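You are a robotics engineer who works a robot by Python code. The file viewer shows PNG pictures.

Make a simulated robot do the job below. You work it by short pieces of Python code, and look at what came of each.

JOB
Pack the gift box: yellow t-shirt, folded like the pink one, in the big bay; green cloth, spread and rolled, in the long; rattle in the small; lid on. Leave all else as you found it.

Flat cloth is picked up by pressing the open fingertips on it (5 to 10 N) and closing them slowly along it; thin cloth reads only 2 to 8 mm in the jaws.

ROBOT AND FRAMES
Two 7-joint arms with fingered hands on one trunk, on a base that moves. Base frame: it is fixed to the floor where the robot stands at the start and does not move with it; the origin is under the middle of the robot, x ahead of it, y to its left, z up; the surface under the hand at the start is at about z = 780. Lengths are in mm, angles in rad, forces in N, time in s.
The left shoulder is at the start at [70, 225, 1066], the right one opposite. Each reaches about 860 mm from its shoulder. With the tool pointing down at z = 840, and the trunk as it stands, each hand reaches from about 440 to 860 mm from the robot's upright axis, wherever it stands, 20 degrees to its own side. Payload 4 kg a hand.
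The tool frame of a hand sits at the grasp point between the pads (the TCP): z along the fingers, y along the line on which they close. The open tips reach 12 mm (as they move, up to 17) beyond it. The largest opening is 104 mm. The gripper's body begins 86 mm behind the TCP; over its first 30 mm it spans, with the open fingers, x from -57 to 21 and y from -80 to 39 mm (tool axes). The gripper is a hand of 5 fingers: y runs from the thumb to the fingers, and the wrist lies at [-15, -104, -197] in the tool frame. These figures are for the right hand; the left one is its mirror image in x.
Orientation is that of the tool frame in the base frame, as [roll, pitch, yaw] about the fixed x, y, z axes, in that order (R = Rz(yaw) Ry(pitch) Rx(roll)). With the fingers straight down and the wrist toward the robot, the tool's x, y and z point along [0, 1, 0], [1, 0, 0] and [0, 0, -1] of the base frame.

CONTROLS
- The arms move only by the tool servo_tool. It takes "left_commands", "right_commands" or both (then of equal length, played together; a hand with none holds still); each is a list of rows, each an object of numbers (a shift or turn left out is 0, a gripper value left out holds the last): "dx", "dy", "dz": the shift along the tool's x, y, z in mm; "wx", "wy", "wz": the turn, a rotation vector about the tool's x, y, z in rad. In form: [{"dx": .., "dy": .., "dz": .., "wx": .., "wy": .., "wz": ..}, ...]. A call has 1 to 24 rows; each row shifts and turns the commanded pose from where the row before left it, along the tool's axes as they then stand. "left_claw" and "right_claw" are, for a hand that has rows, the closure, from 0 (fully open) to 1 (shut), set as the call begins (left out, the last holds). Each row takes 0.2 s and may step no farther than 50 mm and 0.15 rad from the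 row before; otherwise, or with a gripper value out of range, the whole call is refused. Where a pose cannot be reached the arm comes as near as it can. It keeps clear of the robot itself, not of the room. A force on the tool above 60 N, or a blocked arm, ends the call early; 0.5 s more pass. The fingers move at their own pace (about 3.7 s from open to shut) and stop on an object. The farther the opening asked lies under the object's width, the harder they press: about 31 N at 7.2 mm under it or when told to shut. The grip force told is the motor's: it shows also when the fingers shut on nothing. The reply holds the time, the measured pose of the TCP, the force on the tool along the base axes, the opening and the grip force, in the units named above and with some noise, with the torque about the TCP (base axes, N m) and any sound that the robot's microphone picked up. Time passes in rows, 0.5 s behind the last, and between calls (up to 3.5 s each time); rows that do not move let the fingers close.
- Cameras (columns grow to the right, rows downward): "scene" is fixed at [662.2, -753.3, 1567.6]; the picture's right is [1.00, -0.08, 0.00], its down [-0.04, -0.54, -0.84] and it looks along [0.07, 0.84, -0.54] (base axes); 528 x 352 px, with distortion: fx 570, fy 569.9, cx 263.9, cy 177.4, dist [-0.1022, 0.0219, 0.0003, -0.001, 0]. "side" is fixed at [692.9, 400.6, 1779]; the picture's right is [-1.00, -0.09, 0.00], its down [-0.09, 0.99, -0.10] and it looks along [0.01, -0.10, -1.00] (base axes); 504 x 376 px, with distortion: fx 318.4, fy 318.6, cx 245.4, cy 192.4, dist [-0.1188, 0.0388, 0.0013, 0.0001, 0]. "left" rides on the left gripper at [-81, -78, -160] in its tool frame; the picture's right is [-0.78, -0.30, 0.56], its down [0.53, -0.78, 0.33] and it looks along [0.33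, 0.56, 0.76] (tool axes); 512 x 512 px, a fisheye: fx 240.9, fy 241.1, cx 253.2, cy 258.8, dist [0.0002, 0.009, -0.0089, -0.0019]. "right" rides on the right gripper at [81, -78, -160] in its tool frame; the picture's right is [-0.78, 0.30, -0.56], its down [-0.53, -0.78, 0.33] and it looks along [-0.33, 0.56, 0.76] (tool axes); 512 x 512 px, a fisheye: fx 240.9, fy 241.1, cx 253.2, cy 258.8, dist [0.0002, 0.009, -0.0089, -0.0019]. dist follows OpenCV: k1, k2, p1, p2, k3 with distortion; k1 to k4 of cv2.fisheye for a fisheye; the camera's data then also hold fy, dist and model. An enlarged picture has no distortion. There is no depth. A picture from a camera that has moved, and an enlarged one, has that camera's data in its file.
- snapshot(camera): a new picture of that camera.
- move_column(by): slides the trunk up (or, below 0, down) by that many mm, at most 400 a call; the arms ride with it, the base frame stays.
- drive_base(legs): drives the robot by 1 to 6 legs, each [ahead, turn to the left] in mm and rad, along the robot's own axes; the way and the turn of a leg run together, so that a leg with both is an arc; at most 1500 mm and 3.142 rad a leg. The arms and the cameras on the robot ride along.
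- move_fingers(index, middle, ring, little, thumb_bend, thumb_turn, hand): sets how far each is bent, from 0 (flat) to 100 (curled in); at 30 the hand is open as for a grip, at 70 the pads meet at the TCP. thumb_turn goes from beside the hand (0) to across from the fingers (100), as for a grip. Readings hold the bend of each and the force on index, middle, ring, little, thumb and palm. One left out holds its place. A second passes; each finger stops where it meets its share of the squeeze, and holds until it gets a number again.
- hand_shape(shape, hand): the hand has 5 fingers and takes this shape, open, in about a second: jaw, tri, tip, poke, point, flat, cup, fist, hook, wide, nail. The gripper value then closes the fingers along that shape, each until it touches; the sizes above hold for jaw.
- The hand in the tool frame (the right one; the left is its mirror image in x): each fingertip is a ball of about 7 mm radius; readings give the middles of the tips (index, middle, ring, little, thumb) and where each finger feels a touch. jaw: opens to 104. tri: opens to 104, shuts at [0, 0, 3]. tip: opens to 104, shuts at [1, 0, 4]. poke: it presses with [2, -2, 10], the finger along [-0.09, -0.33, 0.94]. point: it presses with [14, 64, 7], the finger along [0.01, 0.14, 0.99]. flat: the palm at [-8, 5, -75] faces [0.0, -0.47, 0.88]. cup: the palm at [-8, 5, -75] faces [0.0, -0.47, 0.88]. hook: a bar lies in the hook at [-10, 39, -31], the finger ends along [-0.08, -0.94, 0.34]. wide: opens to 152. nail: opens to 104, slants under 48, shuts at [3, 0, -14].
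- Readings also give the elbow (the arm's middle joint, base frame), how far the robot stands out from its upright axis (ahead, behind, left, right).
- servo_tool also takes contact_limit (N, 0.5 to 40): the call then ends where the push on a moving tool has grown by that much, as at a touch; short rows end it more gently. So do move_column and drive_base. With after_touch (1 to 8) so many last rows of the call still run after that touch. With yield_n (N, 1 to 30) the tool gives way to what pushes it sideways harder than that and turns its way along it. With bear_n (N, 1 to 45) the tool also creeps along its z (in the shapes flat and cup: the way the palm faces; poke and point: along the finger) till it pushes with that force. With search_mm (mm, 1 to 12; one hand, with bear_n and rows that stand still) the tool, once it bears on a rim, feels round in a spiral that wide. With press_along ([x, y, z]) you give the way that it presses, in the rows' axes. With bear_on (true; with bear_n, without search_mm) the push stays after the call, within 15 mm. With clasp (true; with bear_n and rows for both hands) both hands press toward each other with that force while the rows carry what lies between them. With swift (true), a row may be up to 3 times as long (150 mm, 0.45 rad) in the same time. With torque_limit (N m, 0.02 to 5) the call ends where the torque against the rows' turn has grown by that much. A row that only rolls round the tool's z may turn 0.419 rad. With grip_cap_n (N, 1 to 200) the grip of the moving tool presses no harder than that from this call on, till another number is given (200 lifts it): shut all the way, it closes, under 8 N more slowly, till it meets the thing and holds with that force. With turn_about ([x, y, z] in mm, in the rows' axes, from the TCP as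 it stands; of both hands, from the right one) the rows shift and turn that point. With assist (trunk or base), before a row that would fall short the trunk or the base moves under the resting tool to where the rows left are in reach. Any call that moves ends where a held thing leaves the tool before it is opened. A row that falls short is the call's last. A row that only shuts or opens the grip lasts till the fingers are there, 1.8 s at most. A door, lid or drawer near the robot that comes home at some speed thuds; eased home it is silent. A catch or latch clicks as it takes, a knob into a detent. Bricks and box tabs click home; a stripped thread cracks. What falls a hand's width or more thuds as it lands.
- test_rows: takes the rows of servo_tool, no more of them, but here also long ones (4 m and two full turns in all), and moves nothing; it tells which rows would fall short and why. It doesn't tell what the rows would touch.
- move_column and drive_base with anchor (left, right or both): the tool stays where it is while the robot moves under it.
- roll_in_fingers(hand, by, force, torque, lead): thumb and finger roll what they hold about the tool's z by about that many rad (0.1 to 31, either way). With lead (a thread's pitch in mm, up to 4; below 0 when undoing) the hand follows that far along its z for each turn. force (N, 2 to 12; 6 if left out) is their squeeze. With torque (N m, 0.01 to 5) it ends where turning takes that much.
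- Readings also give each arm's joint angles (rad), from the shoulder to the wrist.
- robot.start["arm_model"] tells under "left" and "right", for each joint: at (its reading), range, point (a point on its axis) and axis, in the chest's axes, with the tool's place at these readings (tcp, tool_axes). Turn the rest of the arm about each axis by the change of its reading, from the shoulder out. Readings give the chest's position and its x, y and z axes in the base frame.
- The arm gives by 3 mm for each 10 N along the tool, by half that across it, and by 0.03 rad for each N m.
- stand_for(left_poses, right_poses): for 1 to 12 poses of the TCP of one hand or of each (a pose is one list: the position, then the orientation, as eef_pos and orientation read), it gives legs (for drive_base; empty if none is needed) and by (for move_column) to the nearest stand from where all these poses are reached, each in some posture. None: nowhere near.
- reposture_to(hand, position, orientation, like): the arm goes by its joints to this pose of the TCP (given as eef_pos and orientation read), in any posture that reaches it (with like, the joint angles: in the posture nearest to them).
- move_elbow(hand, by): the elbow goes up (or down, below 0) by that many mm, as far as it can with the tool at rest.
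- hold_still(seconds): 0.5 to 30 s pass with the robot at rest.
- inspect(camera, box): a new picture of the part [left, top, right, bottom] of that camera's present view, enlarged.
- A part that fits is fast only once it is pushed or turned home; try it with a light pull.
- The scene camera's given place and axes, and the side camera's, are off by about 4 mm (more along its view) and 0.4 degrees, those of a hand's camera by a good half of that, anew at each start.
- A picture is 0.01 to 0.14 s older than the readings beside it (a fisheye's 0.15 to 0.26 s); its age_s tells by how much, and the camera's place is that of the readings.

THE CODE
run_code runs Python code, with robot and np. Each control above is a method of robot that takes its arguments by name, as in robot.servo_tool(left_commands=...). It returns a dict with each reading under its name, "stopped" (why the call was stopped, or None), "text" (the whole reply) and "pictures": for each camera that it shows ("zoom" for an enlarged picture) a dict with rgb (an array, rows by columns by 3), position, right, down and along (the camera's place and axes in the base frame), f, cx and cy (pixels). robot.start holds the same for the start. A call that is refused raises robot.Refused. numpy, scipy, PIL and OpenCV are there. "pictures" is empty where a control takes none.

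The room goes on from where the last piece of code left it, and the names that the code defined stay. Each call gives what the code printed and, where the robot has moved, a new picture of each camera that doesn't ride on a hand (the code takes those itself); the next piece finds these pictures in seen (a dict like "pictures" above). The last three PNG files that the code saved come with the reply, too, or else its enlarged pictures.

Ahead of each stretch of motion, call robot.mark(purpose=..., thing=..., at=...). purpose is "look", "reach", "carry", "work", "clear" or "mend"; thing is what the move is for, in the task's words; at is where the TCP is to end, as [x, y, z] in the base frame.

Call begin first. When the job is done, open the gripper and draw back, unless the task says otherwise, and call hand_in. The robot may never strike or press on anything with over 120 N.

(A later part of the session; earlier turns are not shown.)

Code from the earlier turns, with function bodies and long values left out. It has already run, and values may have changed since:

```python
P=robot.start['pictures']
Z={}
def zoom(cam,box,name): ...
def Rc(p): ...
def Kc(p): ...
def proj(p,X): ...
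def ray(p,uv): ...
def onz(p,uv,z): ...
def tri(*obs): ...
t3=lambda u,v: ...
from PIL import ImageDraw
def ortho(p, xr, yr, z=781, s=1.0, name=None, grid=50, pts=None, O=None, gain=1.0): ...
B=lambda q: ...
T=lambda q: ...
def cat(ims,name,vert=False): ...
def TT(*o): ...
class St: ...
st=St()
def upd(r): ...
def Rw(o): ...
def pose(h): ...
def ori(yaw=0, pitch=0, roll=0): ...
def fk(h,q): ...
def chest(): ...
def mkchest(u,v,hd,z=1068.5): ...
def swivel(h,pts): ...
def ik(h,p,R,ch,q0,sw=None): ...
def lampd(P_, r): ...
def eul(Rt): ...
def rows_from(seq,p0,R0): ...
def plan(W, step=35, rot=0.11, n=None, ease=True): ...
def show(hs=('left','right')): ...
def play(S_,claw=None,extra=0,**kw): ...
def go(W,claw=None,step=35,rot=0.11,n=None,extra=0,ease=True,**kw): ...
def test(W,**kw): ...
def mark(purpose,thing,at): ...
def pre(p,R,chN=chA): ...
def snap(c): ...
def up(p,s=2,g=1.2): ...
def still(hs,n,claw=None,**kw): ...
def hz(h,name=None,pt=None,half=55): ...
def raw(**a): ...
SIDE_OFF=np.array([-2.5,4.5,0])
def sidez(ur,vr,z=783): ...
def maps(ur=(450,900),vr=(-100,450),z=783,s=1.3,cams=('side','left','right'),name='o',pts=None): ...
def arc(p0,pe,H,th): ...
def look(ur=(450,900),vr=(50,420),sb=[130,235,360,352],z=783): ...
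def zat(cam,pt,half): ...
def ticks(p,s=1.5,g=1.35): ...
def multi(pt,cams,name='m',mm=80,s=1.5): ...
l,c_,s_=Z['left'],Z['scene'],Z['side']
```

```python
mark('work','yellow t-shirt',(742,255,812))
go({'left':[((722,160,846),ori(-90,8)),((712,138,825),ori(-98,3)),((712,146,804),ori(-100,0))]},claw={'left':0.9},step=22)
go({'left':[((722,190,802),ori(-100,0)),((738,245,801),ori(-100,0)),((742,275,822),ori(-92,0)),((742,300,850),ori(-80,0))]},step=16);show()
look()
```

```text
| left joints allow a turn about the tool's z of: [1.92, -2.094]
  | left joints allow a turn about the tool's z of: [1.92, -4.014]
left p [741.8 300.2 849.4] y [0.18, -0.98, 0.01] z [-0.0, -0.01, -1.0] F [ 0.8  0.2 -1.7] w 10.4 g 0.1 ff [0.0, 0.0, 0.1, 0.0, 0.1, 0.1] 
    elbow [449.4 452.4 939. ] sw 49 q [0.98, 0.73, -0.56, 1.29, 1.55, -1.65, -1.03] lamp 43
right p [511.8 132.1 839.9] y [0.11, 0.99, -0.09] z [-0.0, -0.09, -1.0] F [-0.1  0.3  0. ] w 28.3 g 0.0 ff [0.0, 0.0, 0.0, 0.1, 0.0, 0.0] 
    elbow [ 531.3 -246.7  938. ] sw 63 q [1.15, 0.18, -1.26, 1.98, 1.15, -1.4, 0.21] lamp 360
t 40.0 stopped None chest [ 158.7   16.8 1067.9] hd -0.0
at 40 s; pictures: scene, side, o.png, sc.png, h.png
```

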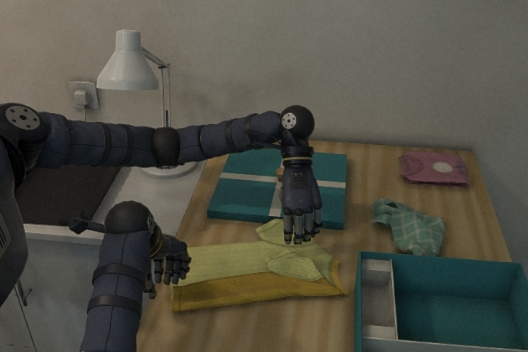

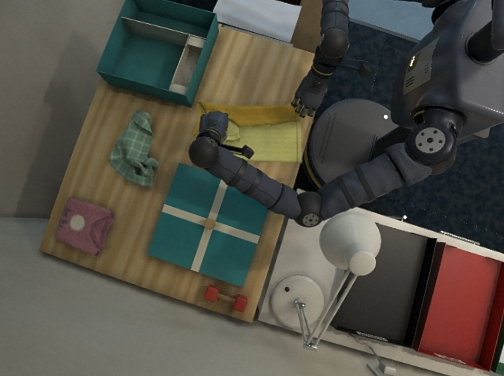

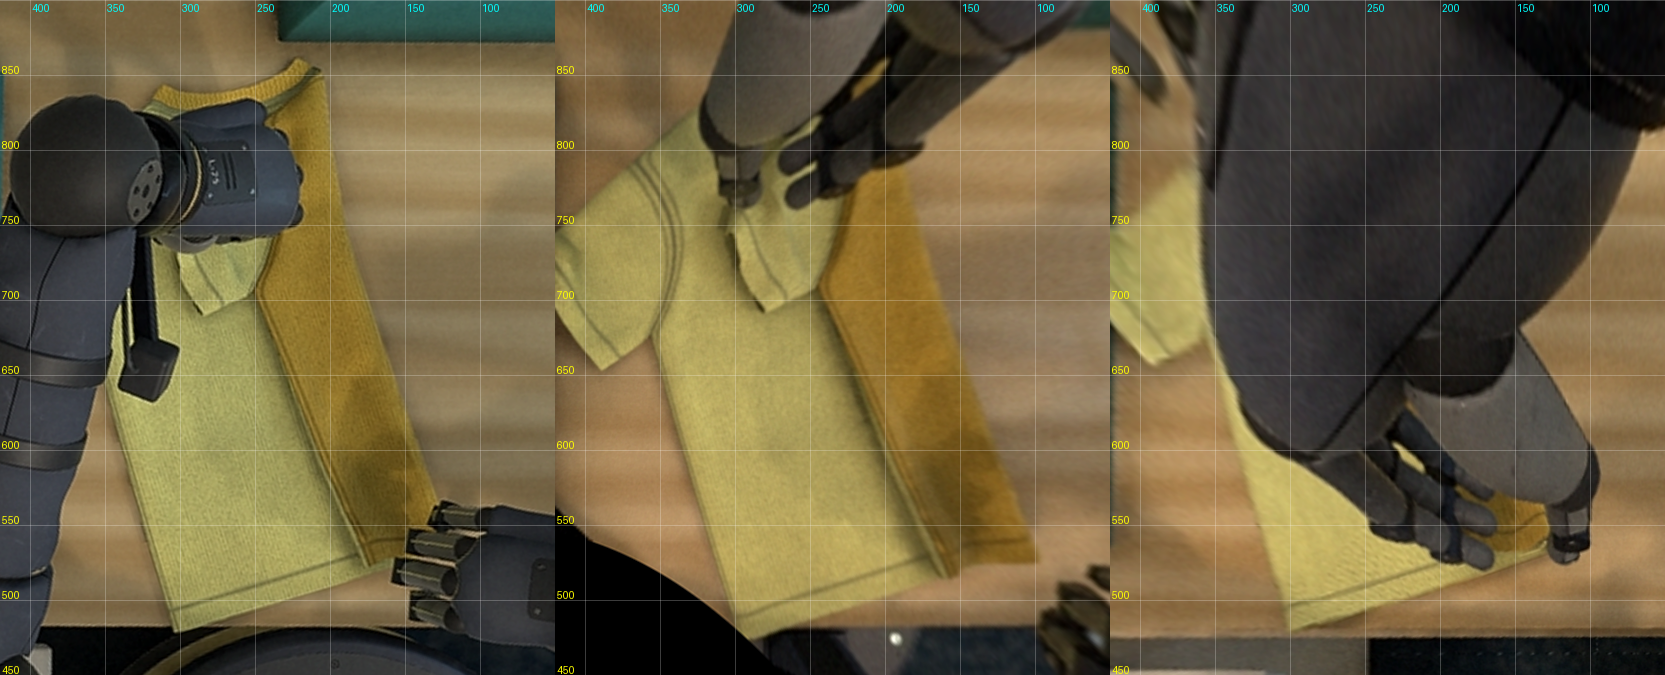

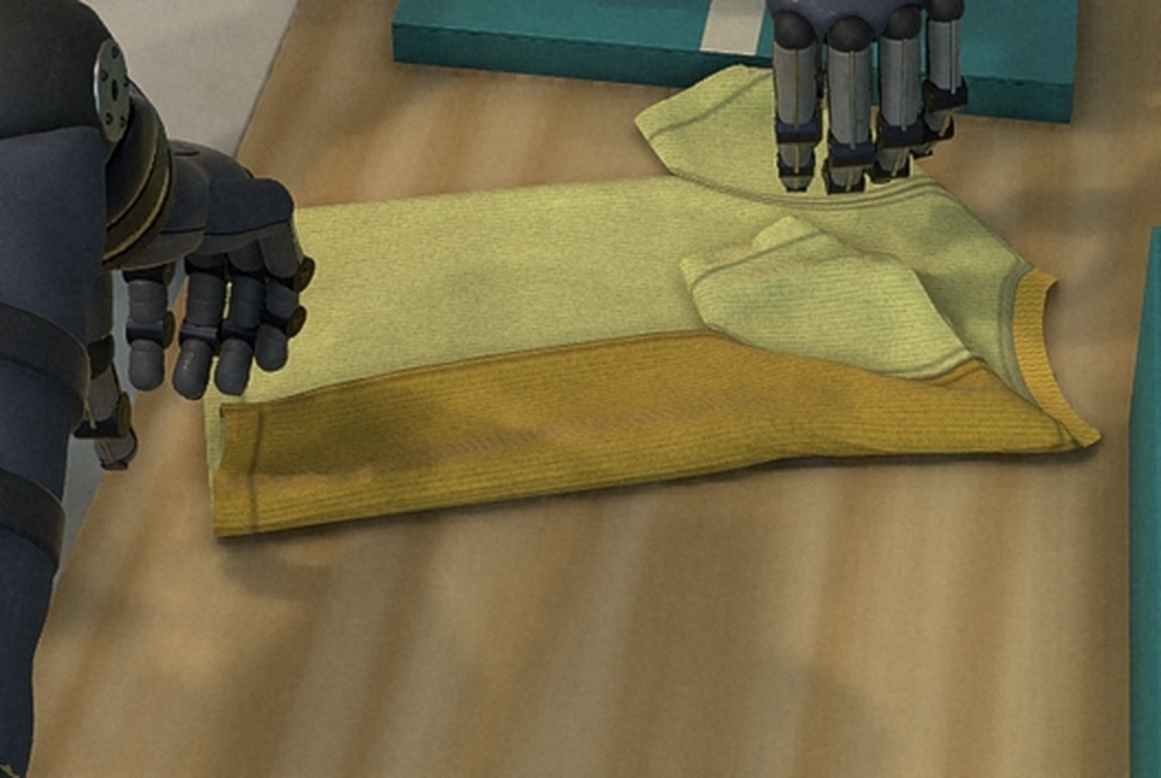

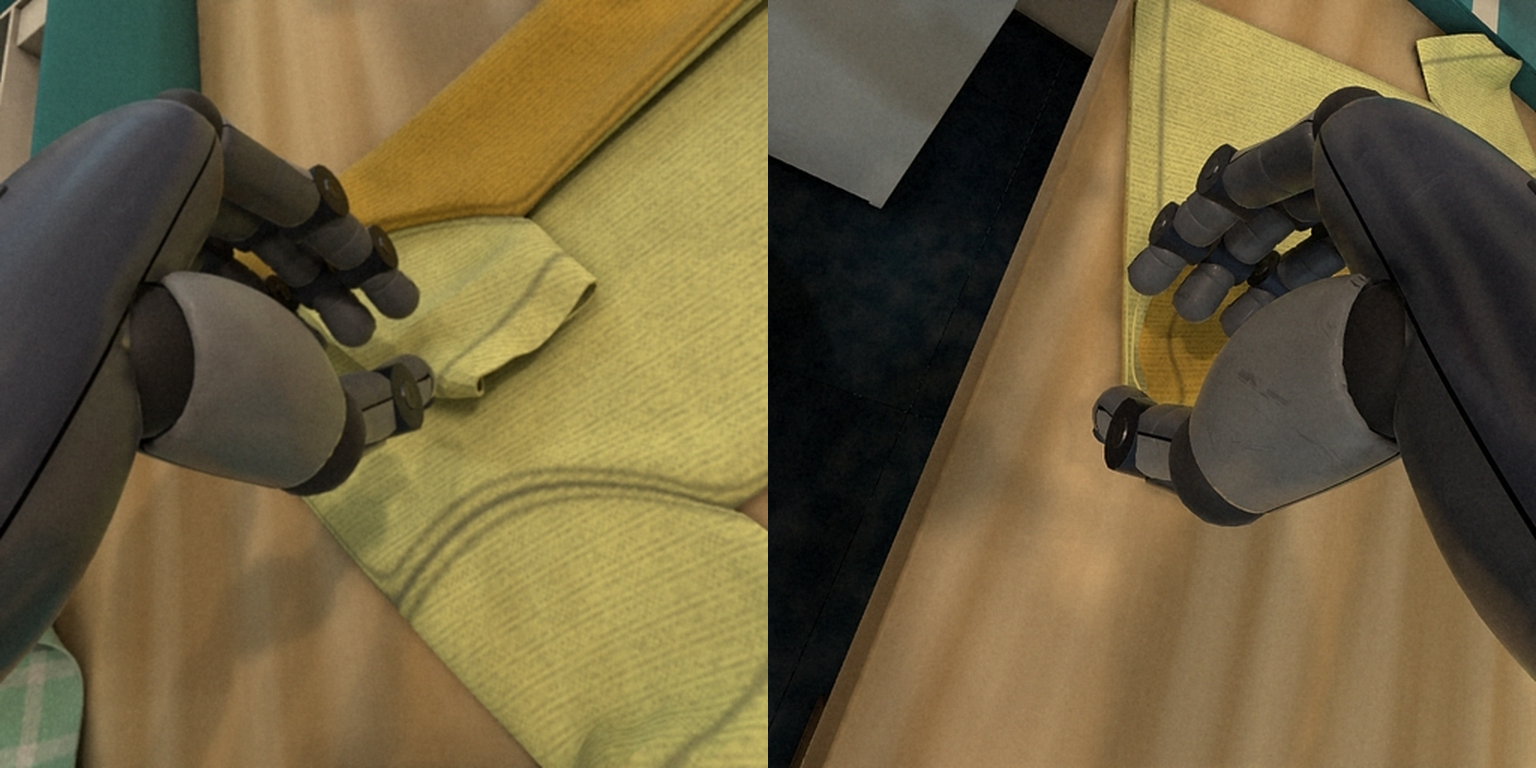

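```python
mark('mend','yellow t-shirt',(732,175,798))
go({'left':[((735,262,822),ori(-75,2)),((734,258,803),ori(-75,2))],'right':[((530,200,820),ori(100,2)),((531,210,799),ori(103,2))]},claw={'left':0.68,'right':0.68},step=20)
still(['left','right'],4,bear_n=3);show()
zl,zr=pose('left')[0][2],pose('right')[0][2]
go({'left':[((732,175,zl),ori(-90,2))],'right':[((524,181,zr),ori(88,2))]},step=10,bear_n=3);show()
```

```text
| left joints allow a turn about the tool's z of: [2.094, -3.665]
  | right joints allow a turn about the tool's z of: [2.094, -1.222]
left p [733.9 258.3 801.9] y [0.25, -0.97, 0.03] z [0.01, -0.03, -1.0] F [0.8 0.4 1.9] w 33.0 g 0.0 ff [0.0, 0.1, 0.1, 0.0, 0.1, 0.0] 
    elbow [432.5 449.9 909. ] sw 52 q [0.85, 0.72, -0.58, 1.41, 1.5, -1.48, -0.92] lamp 59
right p [530.4 210.5 798.2] y [-0.22, 0.97, 0.04] z [-0.01, 0.04, -1.0] F [-0.3  0.4  1.9] w 33.4 g 0.0 ff [0.0, 0.1, 0.0, 0.1, 0.0, 0.0] 
    elbow [ 521.1 -193.7  913. ] sw 59 q [1.07, 0.01, -1.28, 1.62, 1.29, -1.19, -0.34] lamp 333
t 42.6 stopped None chest [ 158.7   16.8 1068.5] hd -0.0
  | left joints allow a turn about the tool's z of: [1.92, -2.269]
  | right joints allow a turn about the tool's z of: [1.396, -1.745]
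left p [732.1 174.4 797. ] y [0.01, -1.0, 0.03] z [0.0, -0.03, -1.0] F [0.3 2.7 1.7] w 31.0 g 0.1 ff [0.1, 0.1, 0.0, 0.0, 0.0, 0.0] 
    elbow [469.5 400.4 905. ] sw 49 q [0.93, 0.54, -0.68, 1.35, 1.49, -1.55, -1.03] lamp 80
right p [524.9 181.2 795.1] y [0.03, 1.0, 0.04] z [0.01, 0.04, -1.0] F [-1.1  1.1  2.7] w 32.6 g 0.0 ff [0.1, 0.0, 0.0, 0.0, 0.0, 0.0] 
    elbow [ 514.2 -228.9  901. ] sw 59 q [1.03, 0.12, -1.29, 1.83, 1.06, -1.2, 0.02] lamp 350
t 45.1 stopped None chest [ 158.3   16.8 1068.6] hd -0.0
at 45 s; pictures: scene, side
```

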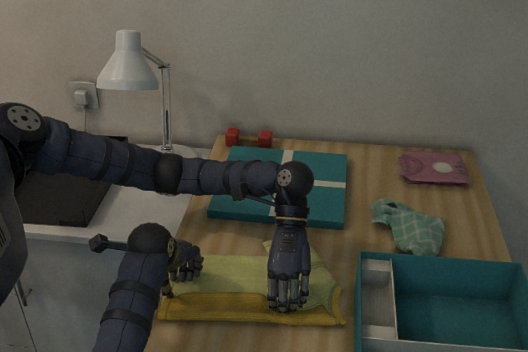

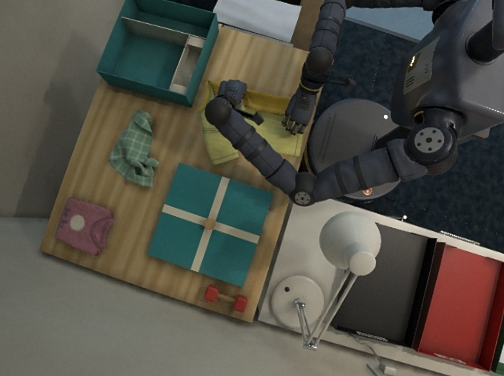

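```python
look()
```

```text
at 45 s; pictures: o.png, sc.png, h.png
```

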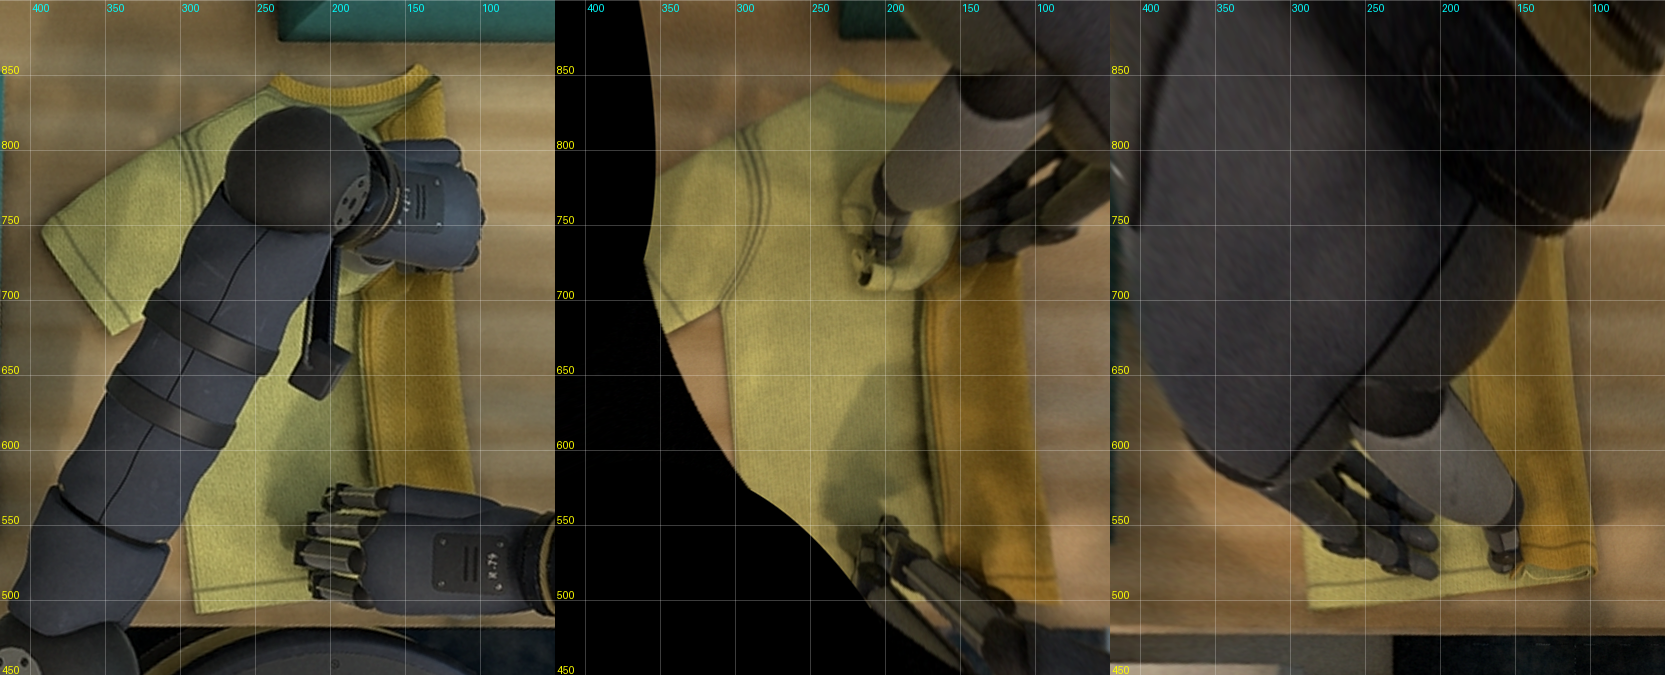

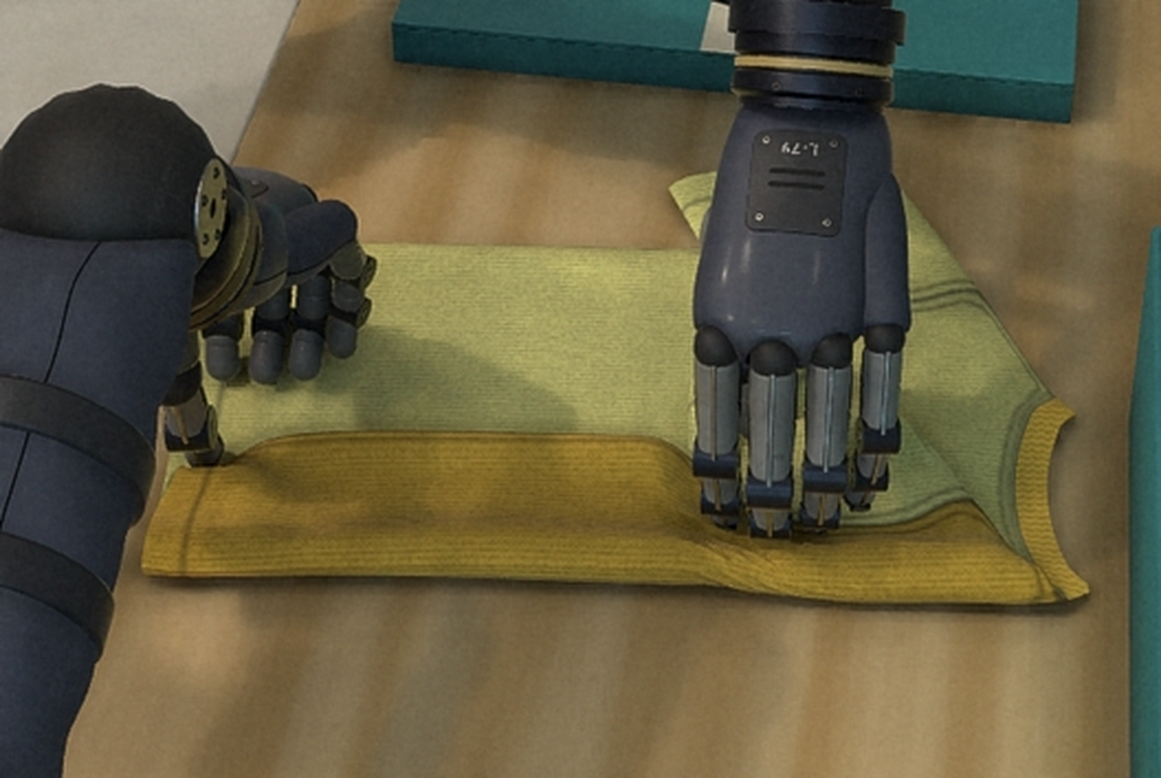

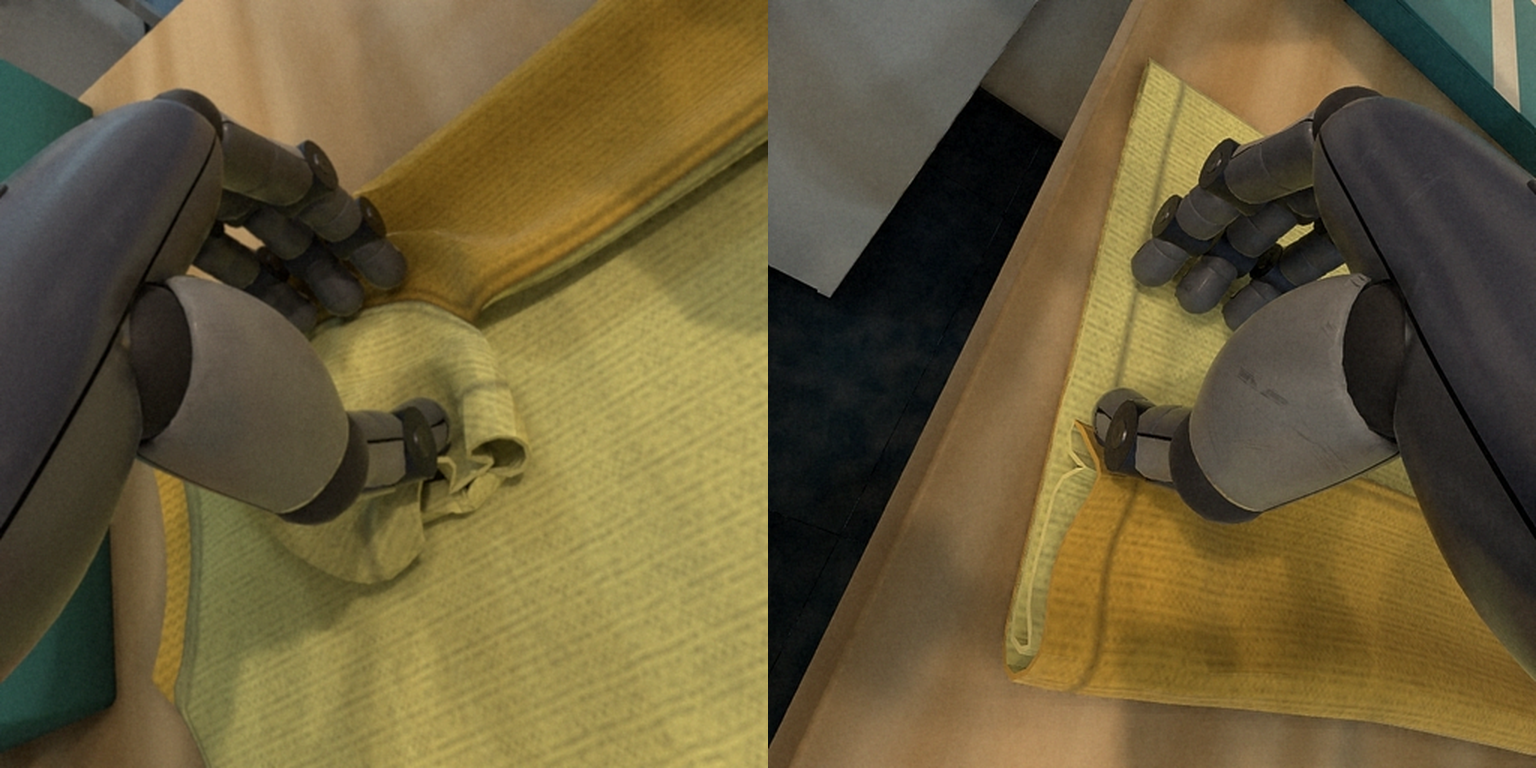

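```python
def sim(W,ch=None,sw=None,**kw):
    S_=plan(W,**kw)
    for h in S_:
        q=np.array(st.r[h+'_joint angles']);out=[]
        for p,R in S_[h]:
            q,e,pts,s=ik(h,p,R,ch or chest(),q,sw);out.append((e,s,lampd(np.vstack([pts[[1,3,5]],p]),55),pts[3][2]))
        o=np.array(out);print(h,'maxerr %.1f sw %.0f..%.0f lamp min %.0f elbow zmin %.0f'%(o[:,0].max(),o[:,1].min(),o[:,1].max(),o[:,2].min(),o[:,3].min()),'q',np.round(q,2).tolist())
for yaw in (-85,-70):
  for sw in (None,55):
    sim({'left':[((734,190,830),ori(-88,2)),((743,340,828),ori(yaw,2)),((744,360,800),ori(yaw,2)),((748,330,870),ori(yaw,-5)),((755,250,885),ori(yaw,-12)),((762,150,810),ori(yaw,-25))],
     'right':[((525,190,825),ori(90,2)),((515,255,820),ori(95,2)),((513,260,800),ori(95,2)),((515,250,815),ori(95,5)),((517,222,825),ori(95,12)),((519,195,803),ori(95,22))]},sw=sw)
```

```text
left maxerr 0.0 sw 48..55 lamp min 29 elbow zmin 916 q [1.18, 0.33, -0.94, 1.18, 1.18, -1.71, -0.8]
right maxerr 0.0 sw 52..59 lamp min 258 elbow zmin 859 q [0.86, 0.22, -1.19, 1.86, 1.22, -0.9, -0.32]
left maxerr 0.0 sw 55..55 lamp min 18 elbow zmin 933 q [1.18, 0.33, -0.94, 1.18, 1.17, -1.71, -0.8]
right maxerr 0.0 sw 55..55 lamp min 258 elbow zmin 868 q [0.9, 0.24, -1.23, 1.86, 1.24, -0.87, -0.31]
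left maxerr 0.0 sw 48..55 lamp min 28 elbow zmin 916 q [1.17, 0.34, -0.93, 1.2, 1.13, -1.68, -0.54]
right maxerr 0.0 sw 52..59 lamp min 258 elbow zmin 859 q [0.86, 0.22, -1.19, 1.86, 1.22, -0.9, -0.32]
left maxerr 0.0 sw 55..55 lamp min 18 elbow zmin 933 q [1.17, 0.34, -0.93, 1.2, 1.13, -1.68, -0.54]
right maxerr 0.0 sw 55..55 lamp min 258 elbow zmin 868 q [0.9, 0.24, -1.23, 1.86, 1.24, -0.87, -0.31]
at 45 s; pictures: none, as the robot has not moved
```

```python
mark('reach','yellow t-shirt',(744,360,800))
upd(robot.move_elbow(hand='left',by=-40));show(['left'])
go({'left':[((734,185,828),ori(-88,2)),((742,300,835),ori(-85,2)),((744,358,822),ori(-84,2))],
    'right':[((526,188,820),ori(90,2)),((517,235,824),ori(93,2)),((513,260,815),ori(95,2))]},step=28);show()
look()
```

```text
left p [732.  174.3 797. ] y [0.01, -1.0, 0.04] z [0.0, -0.04, -1.0] F [0.4 2.  1.8] w 32.2 g 0.1 ff [0.0, 0.0, 0.0, 0.0, 0.1, 0.0] 
    elbow [467.9 350.  865. ] sw 28 q [0.81, 0.35, -0.35, 1.35, 1.22, -1.77, -1.08] lamp 115
t 46.3 stopped None chest [ 158.3   16.8 1068.4] hd -0.0
  | left joints allow a turn about the tool's z of: [1.571, -2.443]
  | right joints allow a turn about the tool's z of: [1.222, -0.873]
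left p [744.9 358.6 821. ] y [0.1, -0.99, 0.04] z [0.0, -0.04, -1.0] F [ 1.3 -1.2 -0.7] w 32.2 g 0.1 ff [0.0, 0.0, 0.0, 0.0, 0.1, 0.1] 
    elbow [452.5 437.7 922. ] sw 38 q [0.93, 0.66, -0.33, 1.07, 1.41, -1.82, -1.33] lamp 57
right p [512.7 259.3 813.3] y [-0.08, 1.0, 0.03] z [-0.01, 0.03, -1.0] F [-0.1 -0.2 -0.7] w 32.3 g 0.0 ff [0.1, 0.0, 0.0, 0.0, 0.0, 0.1] 
    elbow [ 533.5 -155.3  949. ] sw 67 q [1.2, -0.1, -1.4, 1.59, 1.22, -1.1, -0.04] lamp 275
t 48.5 stopped None chest [ 158.9   16.8 1068.2] hd -0.0
at 48 s; pictures: scene, side, o.png, sc.png, h.png
```

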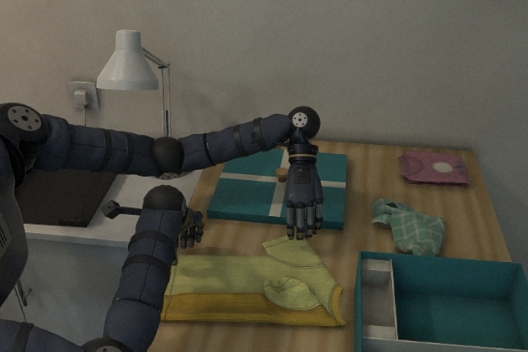

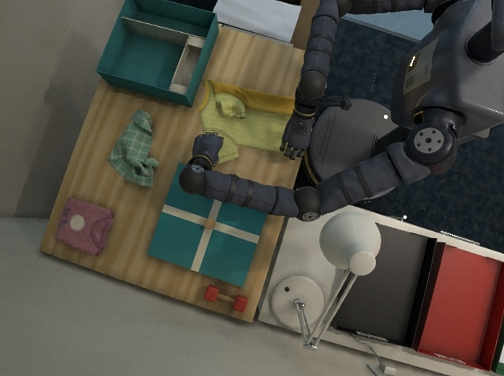

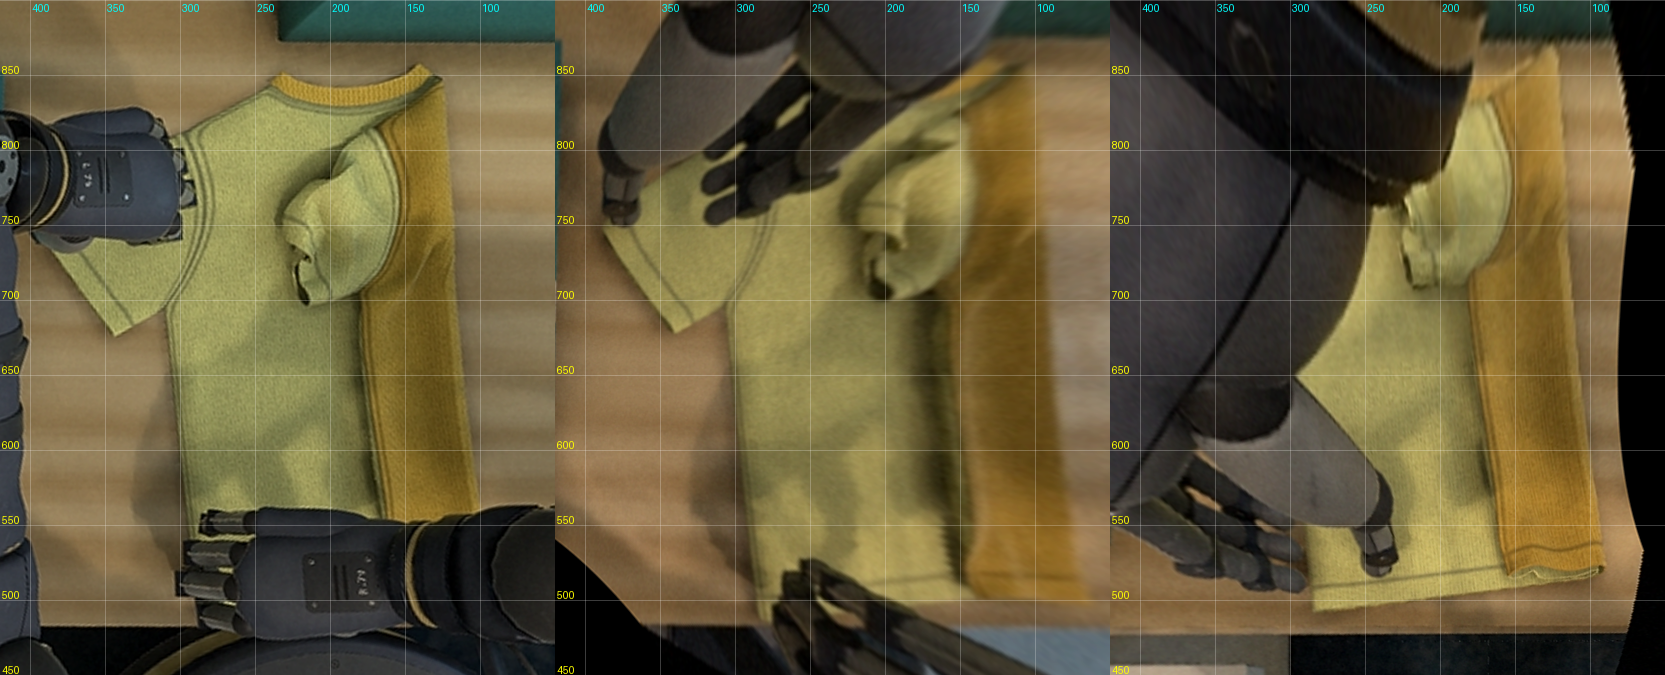

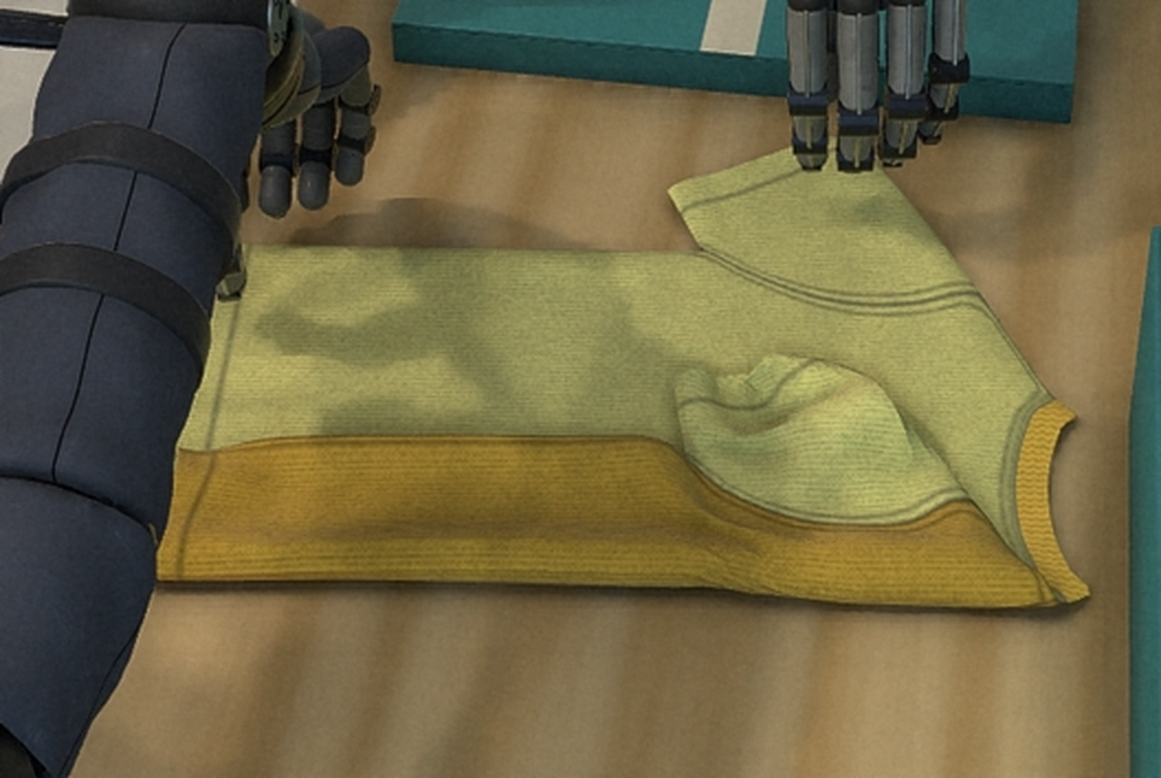

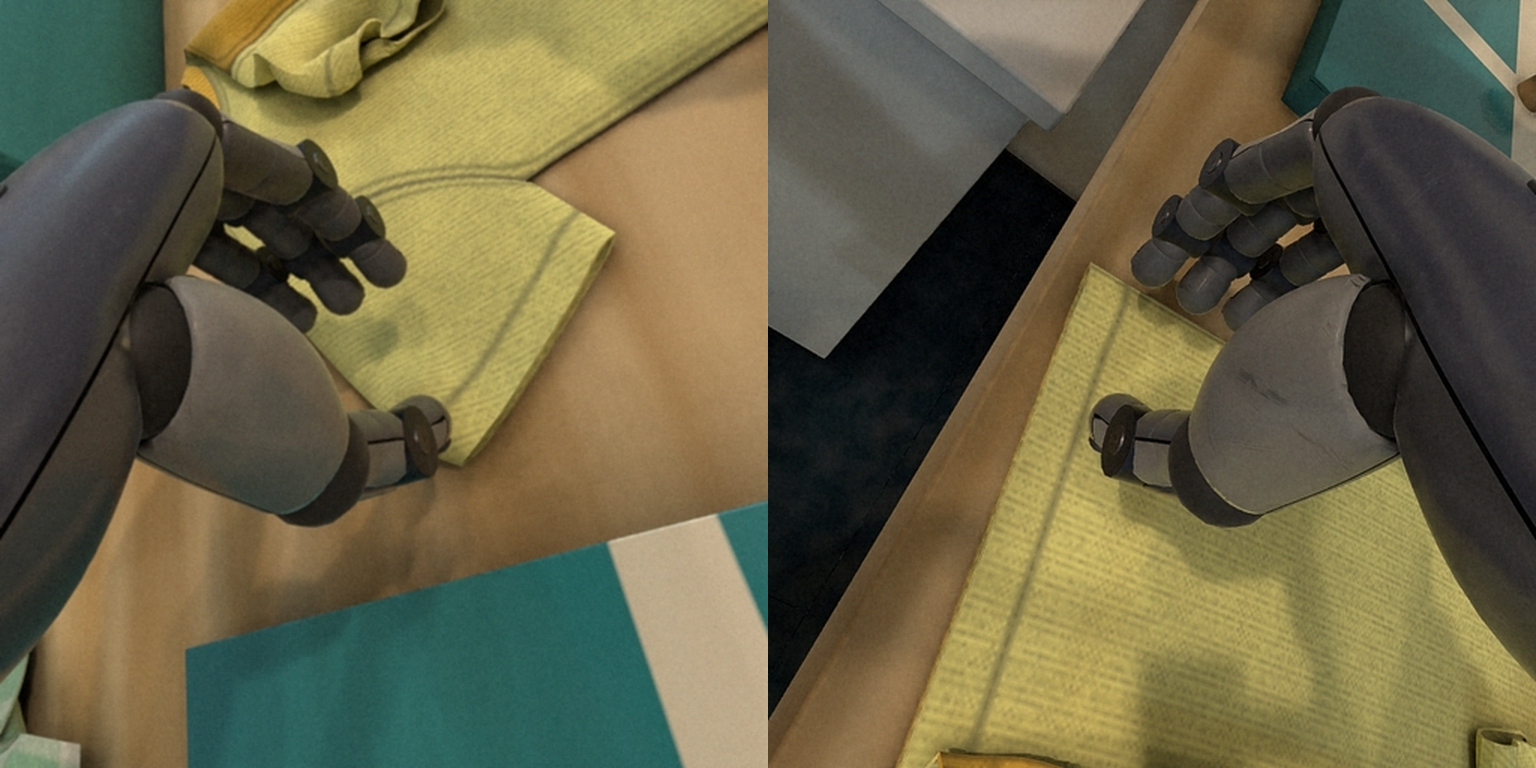

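```python
mark('reach','yellow t-shirt',(747,357,794))
go({'left':[((746,356,798),ori(-84,2))],'right':[((513,257,798),ori(95,2))]},n=3,grip_cap_n=12)
still(['left','right'],6,bear_n=8);show()
a=[hz('left'),hz('right')]
mark('work','yellow t-shirt',(747,345,794))
raw(left_commands=[{'dy':1.5}]*6+[{'dy':0.}]*4,right_commands=[{'dy':-1.5}]*6+[{'dy':0.}]*4,left_claw=1,right_claw=1,bear_n=8,grip_cap_n=12);show()
print(st.r['left_fingertips'],st.r['right_fingertips'])
cat(a,'h0');cat([hz('left'),hz('right')],'h');maps((450,900),(50,420),s=1.5)
```

```text
| left joints allow a turn about the tool's z of: [1.047, -2.443]
  | right joints allow a turn about the tool's z of: [1.396, -1.047]
left p [745.7 355.5 794. ] y [0.11, -0.99, 0.03] z [0.01, -0.03, -1.0] F [-0.1  2.1  6.7] w 35.0 g 0.0 ff [0.0, 0.0, 0.0, 0.0, 0.1, 0.1] 
    elbow [449.  434.9 911. ] sw 39 q [0.89, 0.65, -0.34, 1.06, 1.39, -1.76, -1.36] lamp 64
right p [513.  257.5 793.8] y [-0.09, 1.0, 0.03] z [0.0, 0.03, -1.0] F [0.6 0.6 8. ] w 33.9 g 0.1 ff [0.0, 0.1, 0.0, 0.1, 0.1, 0.0] 
    elbow [ 538.6 -160.4  961. ] sw 73 q [1.25, -0.09, -1.5, 1.58, 1.26, -0.99, -0.03] lamp 279
t 51.3 stopped None chest [ 157.8   16.2 1067.6] hd -0.0
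left p [746.2 346.2 794.8] y [0.11, -0.99, 0.03] z [0.01, -0.03, -1.0] F [-0.6  2.2  8.3] w 0.0 g 12.1 ff [0.0, 0.0, 0.1, 0.0, 0.1, 0.0] 
    elbow [449.6 432.  909. ] sw 38 q [0.88, 0.64, -0.34, 1.08, 1.39, -1.76, -1.34] lamp 66
right p [512.9 249.1 794.4] y [-0.09, 1.0, 0.04] z [0.0, 0.04, -1.0] F [-0.3  3.2  7. ] w 0.0 g 12.1 ff [0.1, 0.0, 0.1, 0.1, 0.0, 0.1] 
    elbow [ 539.7 -170.4  960. ] sw 73 q [1.24, -0.06, -1.5, 1.61, 1.26, -0.99, -0.03] lamp 288
t 53.8 stopped None chest [ 157.2   16.1 1067.7] hd -0.0
[[-5.3, 3.8, 3.5], [10.8, 1.1, 5.4], [28.0, -0.4, -0.2], [42.9, 1.8, -11.6], [0.3, -9.3, 4.2]] [[5.9, 1.2, 4.4], [-10.9, 2.4, 5.0], [-28.1, 0.5, 1.1], [-42.7, 1.8, -11.7], [-1.0, -11.9, 3.6]]
at 54 s; pictures: scene, side, h0.png, h.png, o.png
```

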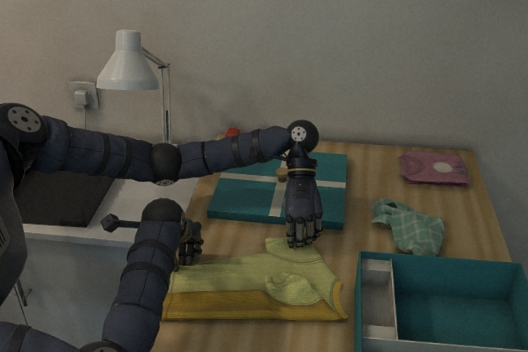

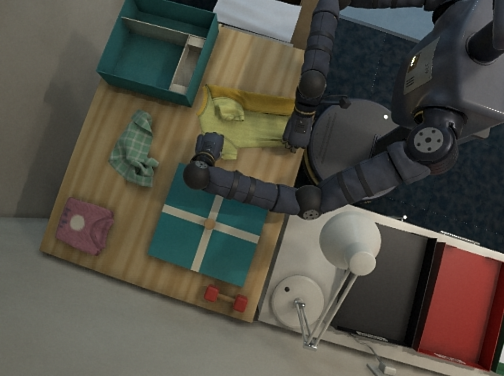

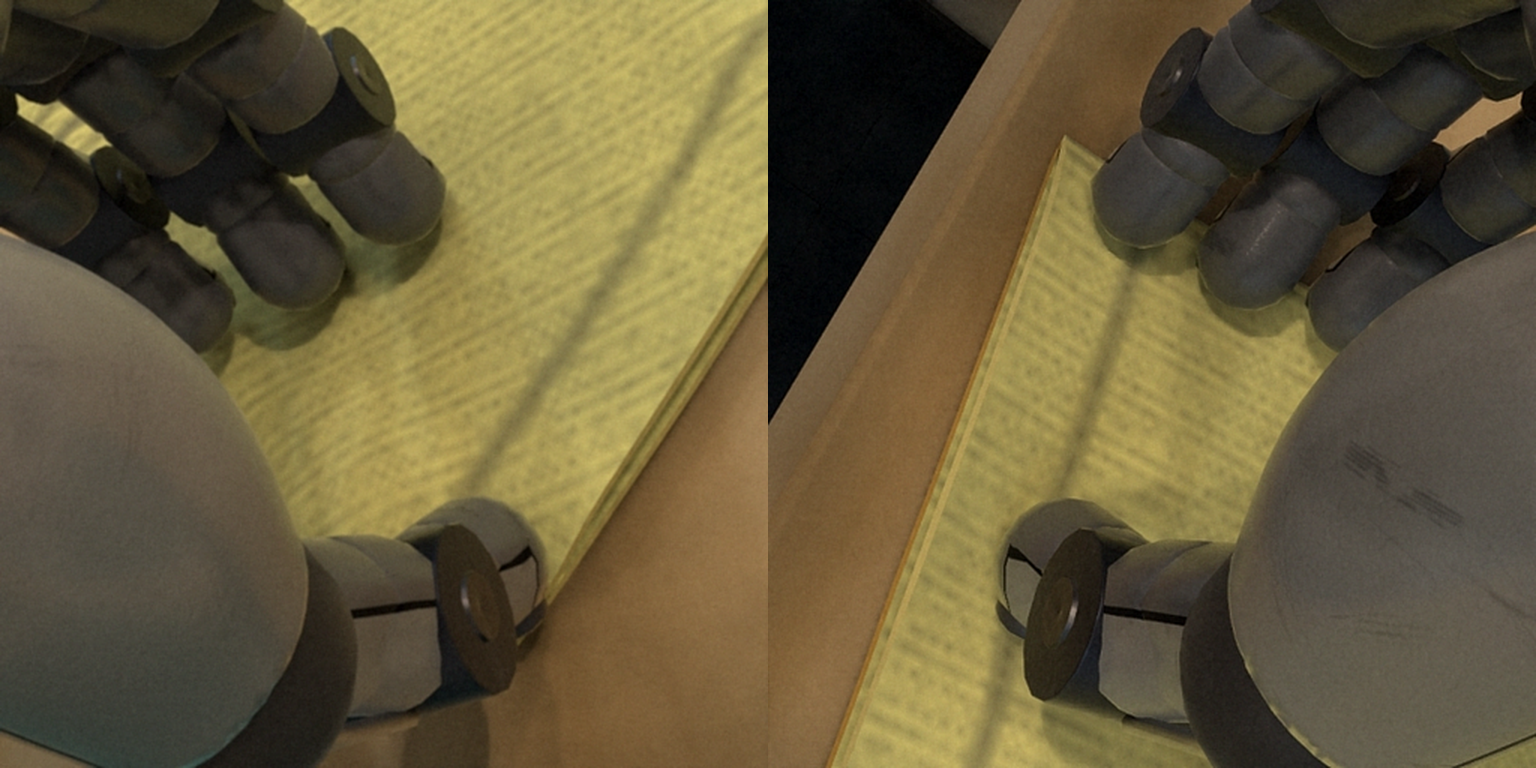

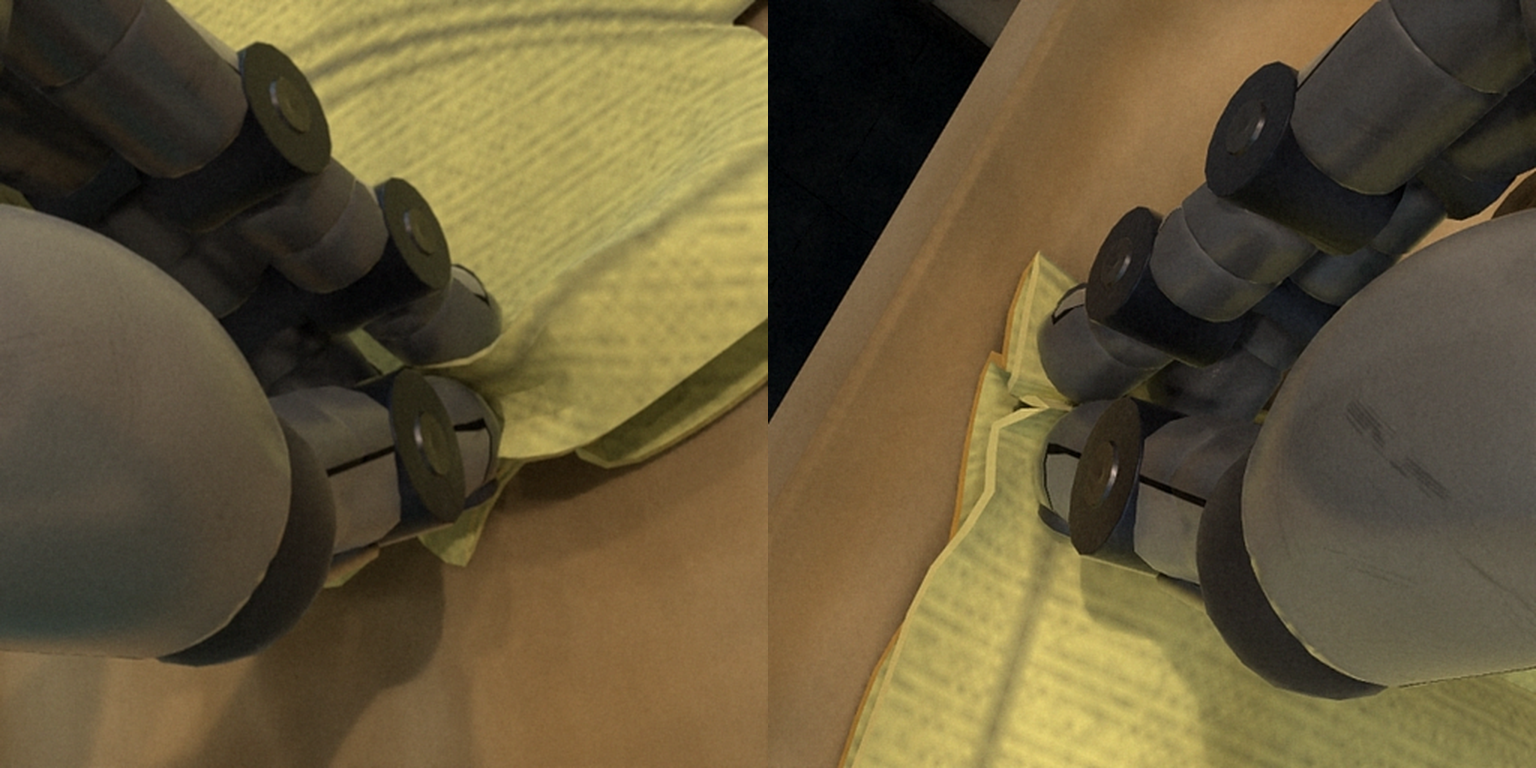

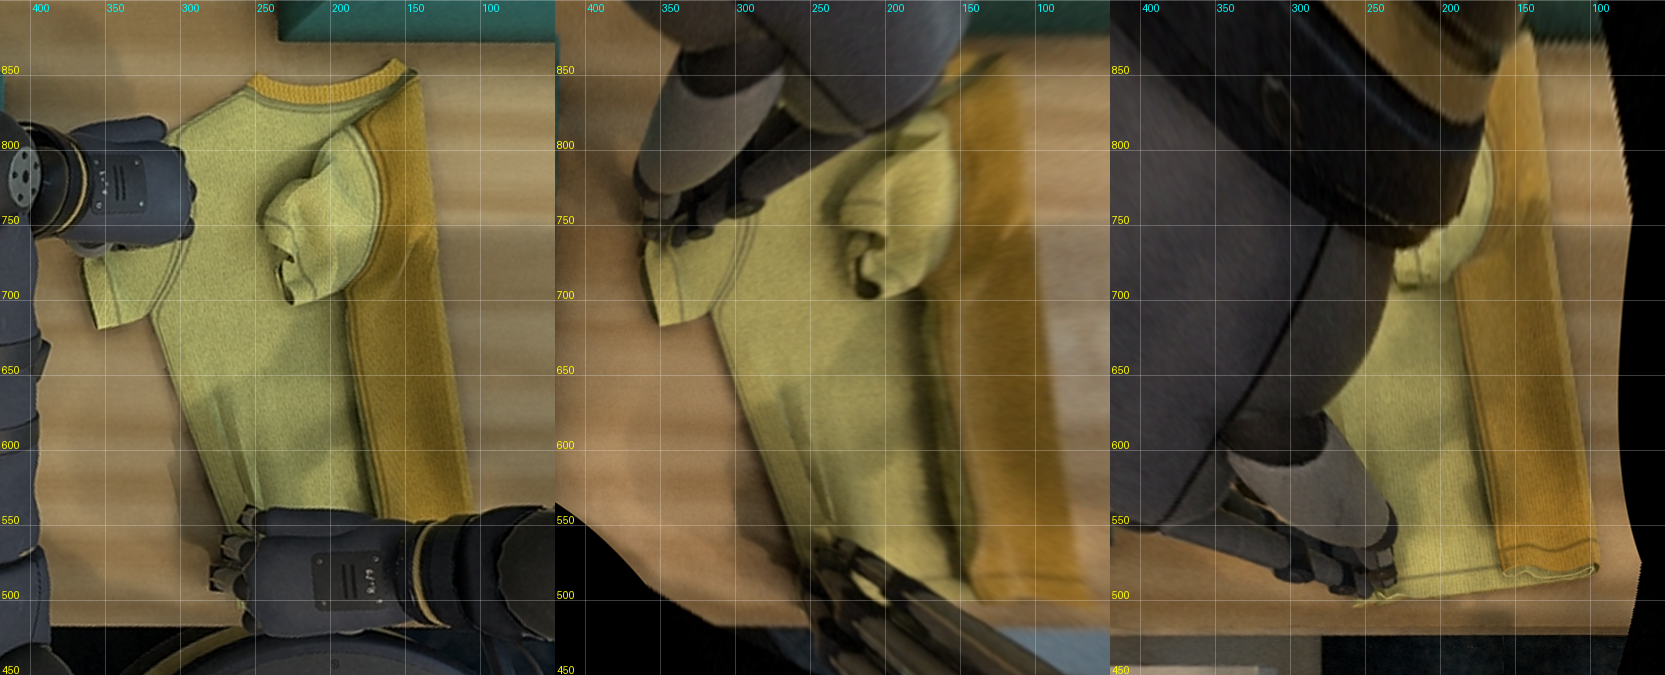

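```python
mark('work','yellow t-shirt',(768,195,812))
go({'left':[((748,336,825),ori(-84,0)),((752,305,860),ori(-83,-6)),((758,262,872),ori(-82,-13))],'right':[((513,246,804),ori(95,3)),((514,238,814),ori(96,8)),((516,226,818),ori(97,14))]},step=13);show()
look()
```

```text
| left joints allow a turn about the tool's z of: [1.047, -4.014]
  | right joints allow a turn about the tool's z of: [2.094, -1.745]
left p [759.3 262.  866. ] y [0.13, -0.97, -0.22] z [-0.04, 0.22, -0.97] F [ 0.4  0.6 -0.1] w 0.0 g 12.1 ff [0.1, 0.1, 0.0, 0.0, 0.1, 0.0] 
    elbow [494.2 404.6 957. ] sw 47 q [1.13, 0.55, -0.65, 1.23, 1.32, -1.8, -0.95] lamp 59
right p [517.7 225.5 813.1] y [-0.12, 0.96, 0.24] z [-0.03, 0.24, -0.97] F [ 0.4  1.7 -0.2] w 0.0 g 11.7 ff [0.0, 0.0, 0.0, 0.0, 0.0, 0.0] 
    elbow [ 538. -230.  951.] sw 73 q [1.21, 0.13, -1.48, 1.75, 1.35, -0.79, -0.15] lamp 349
t 56.5 stopped None chest [ 158.9   16.6 1068.9] hd -0.0
at 56 s; pictures: scene, side, o.png, sc.png, h.png
```

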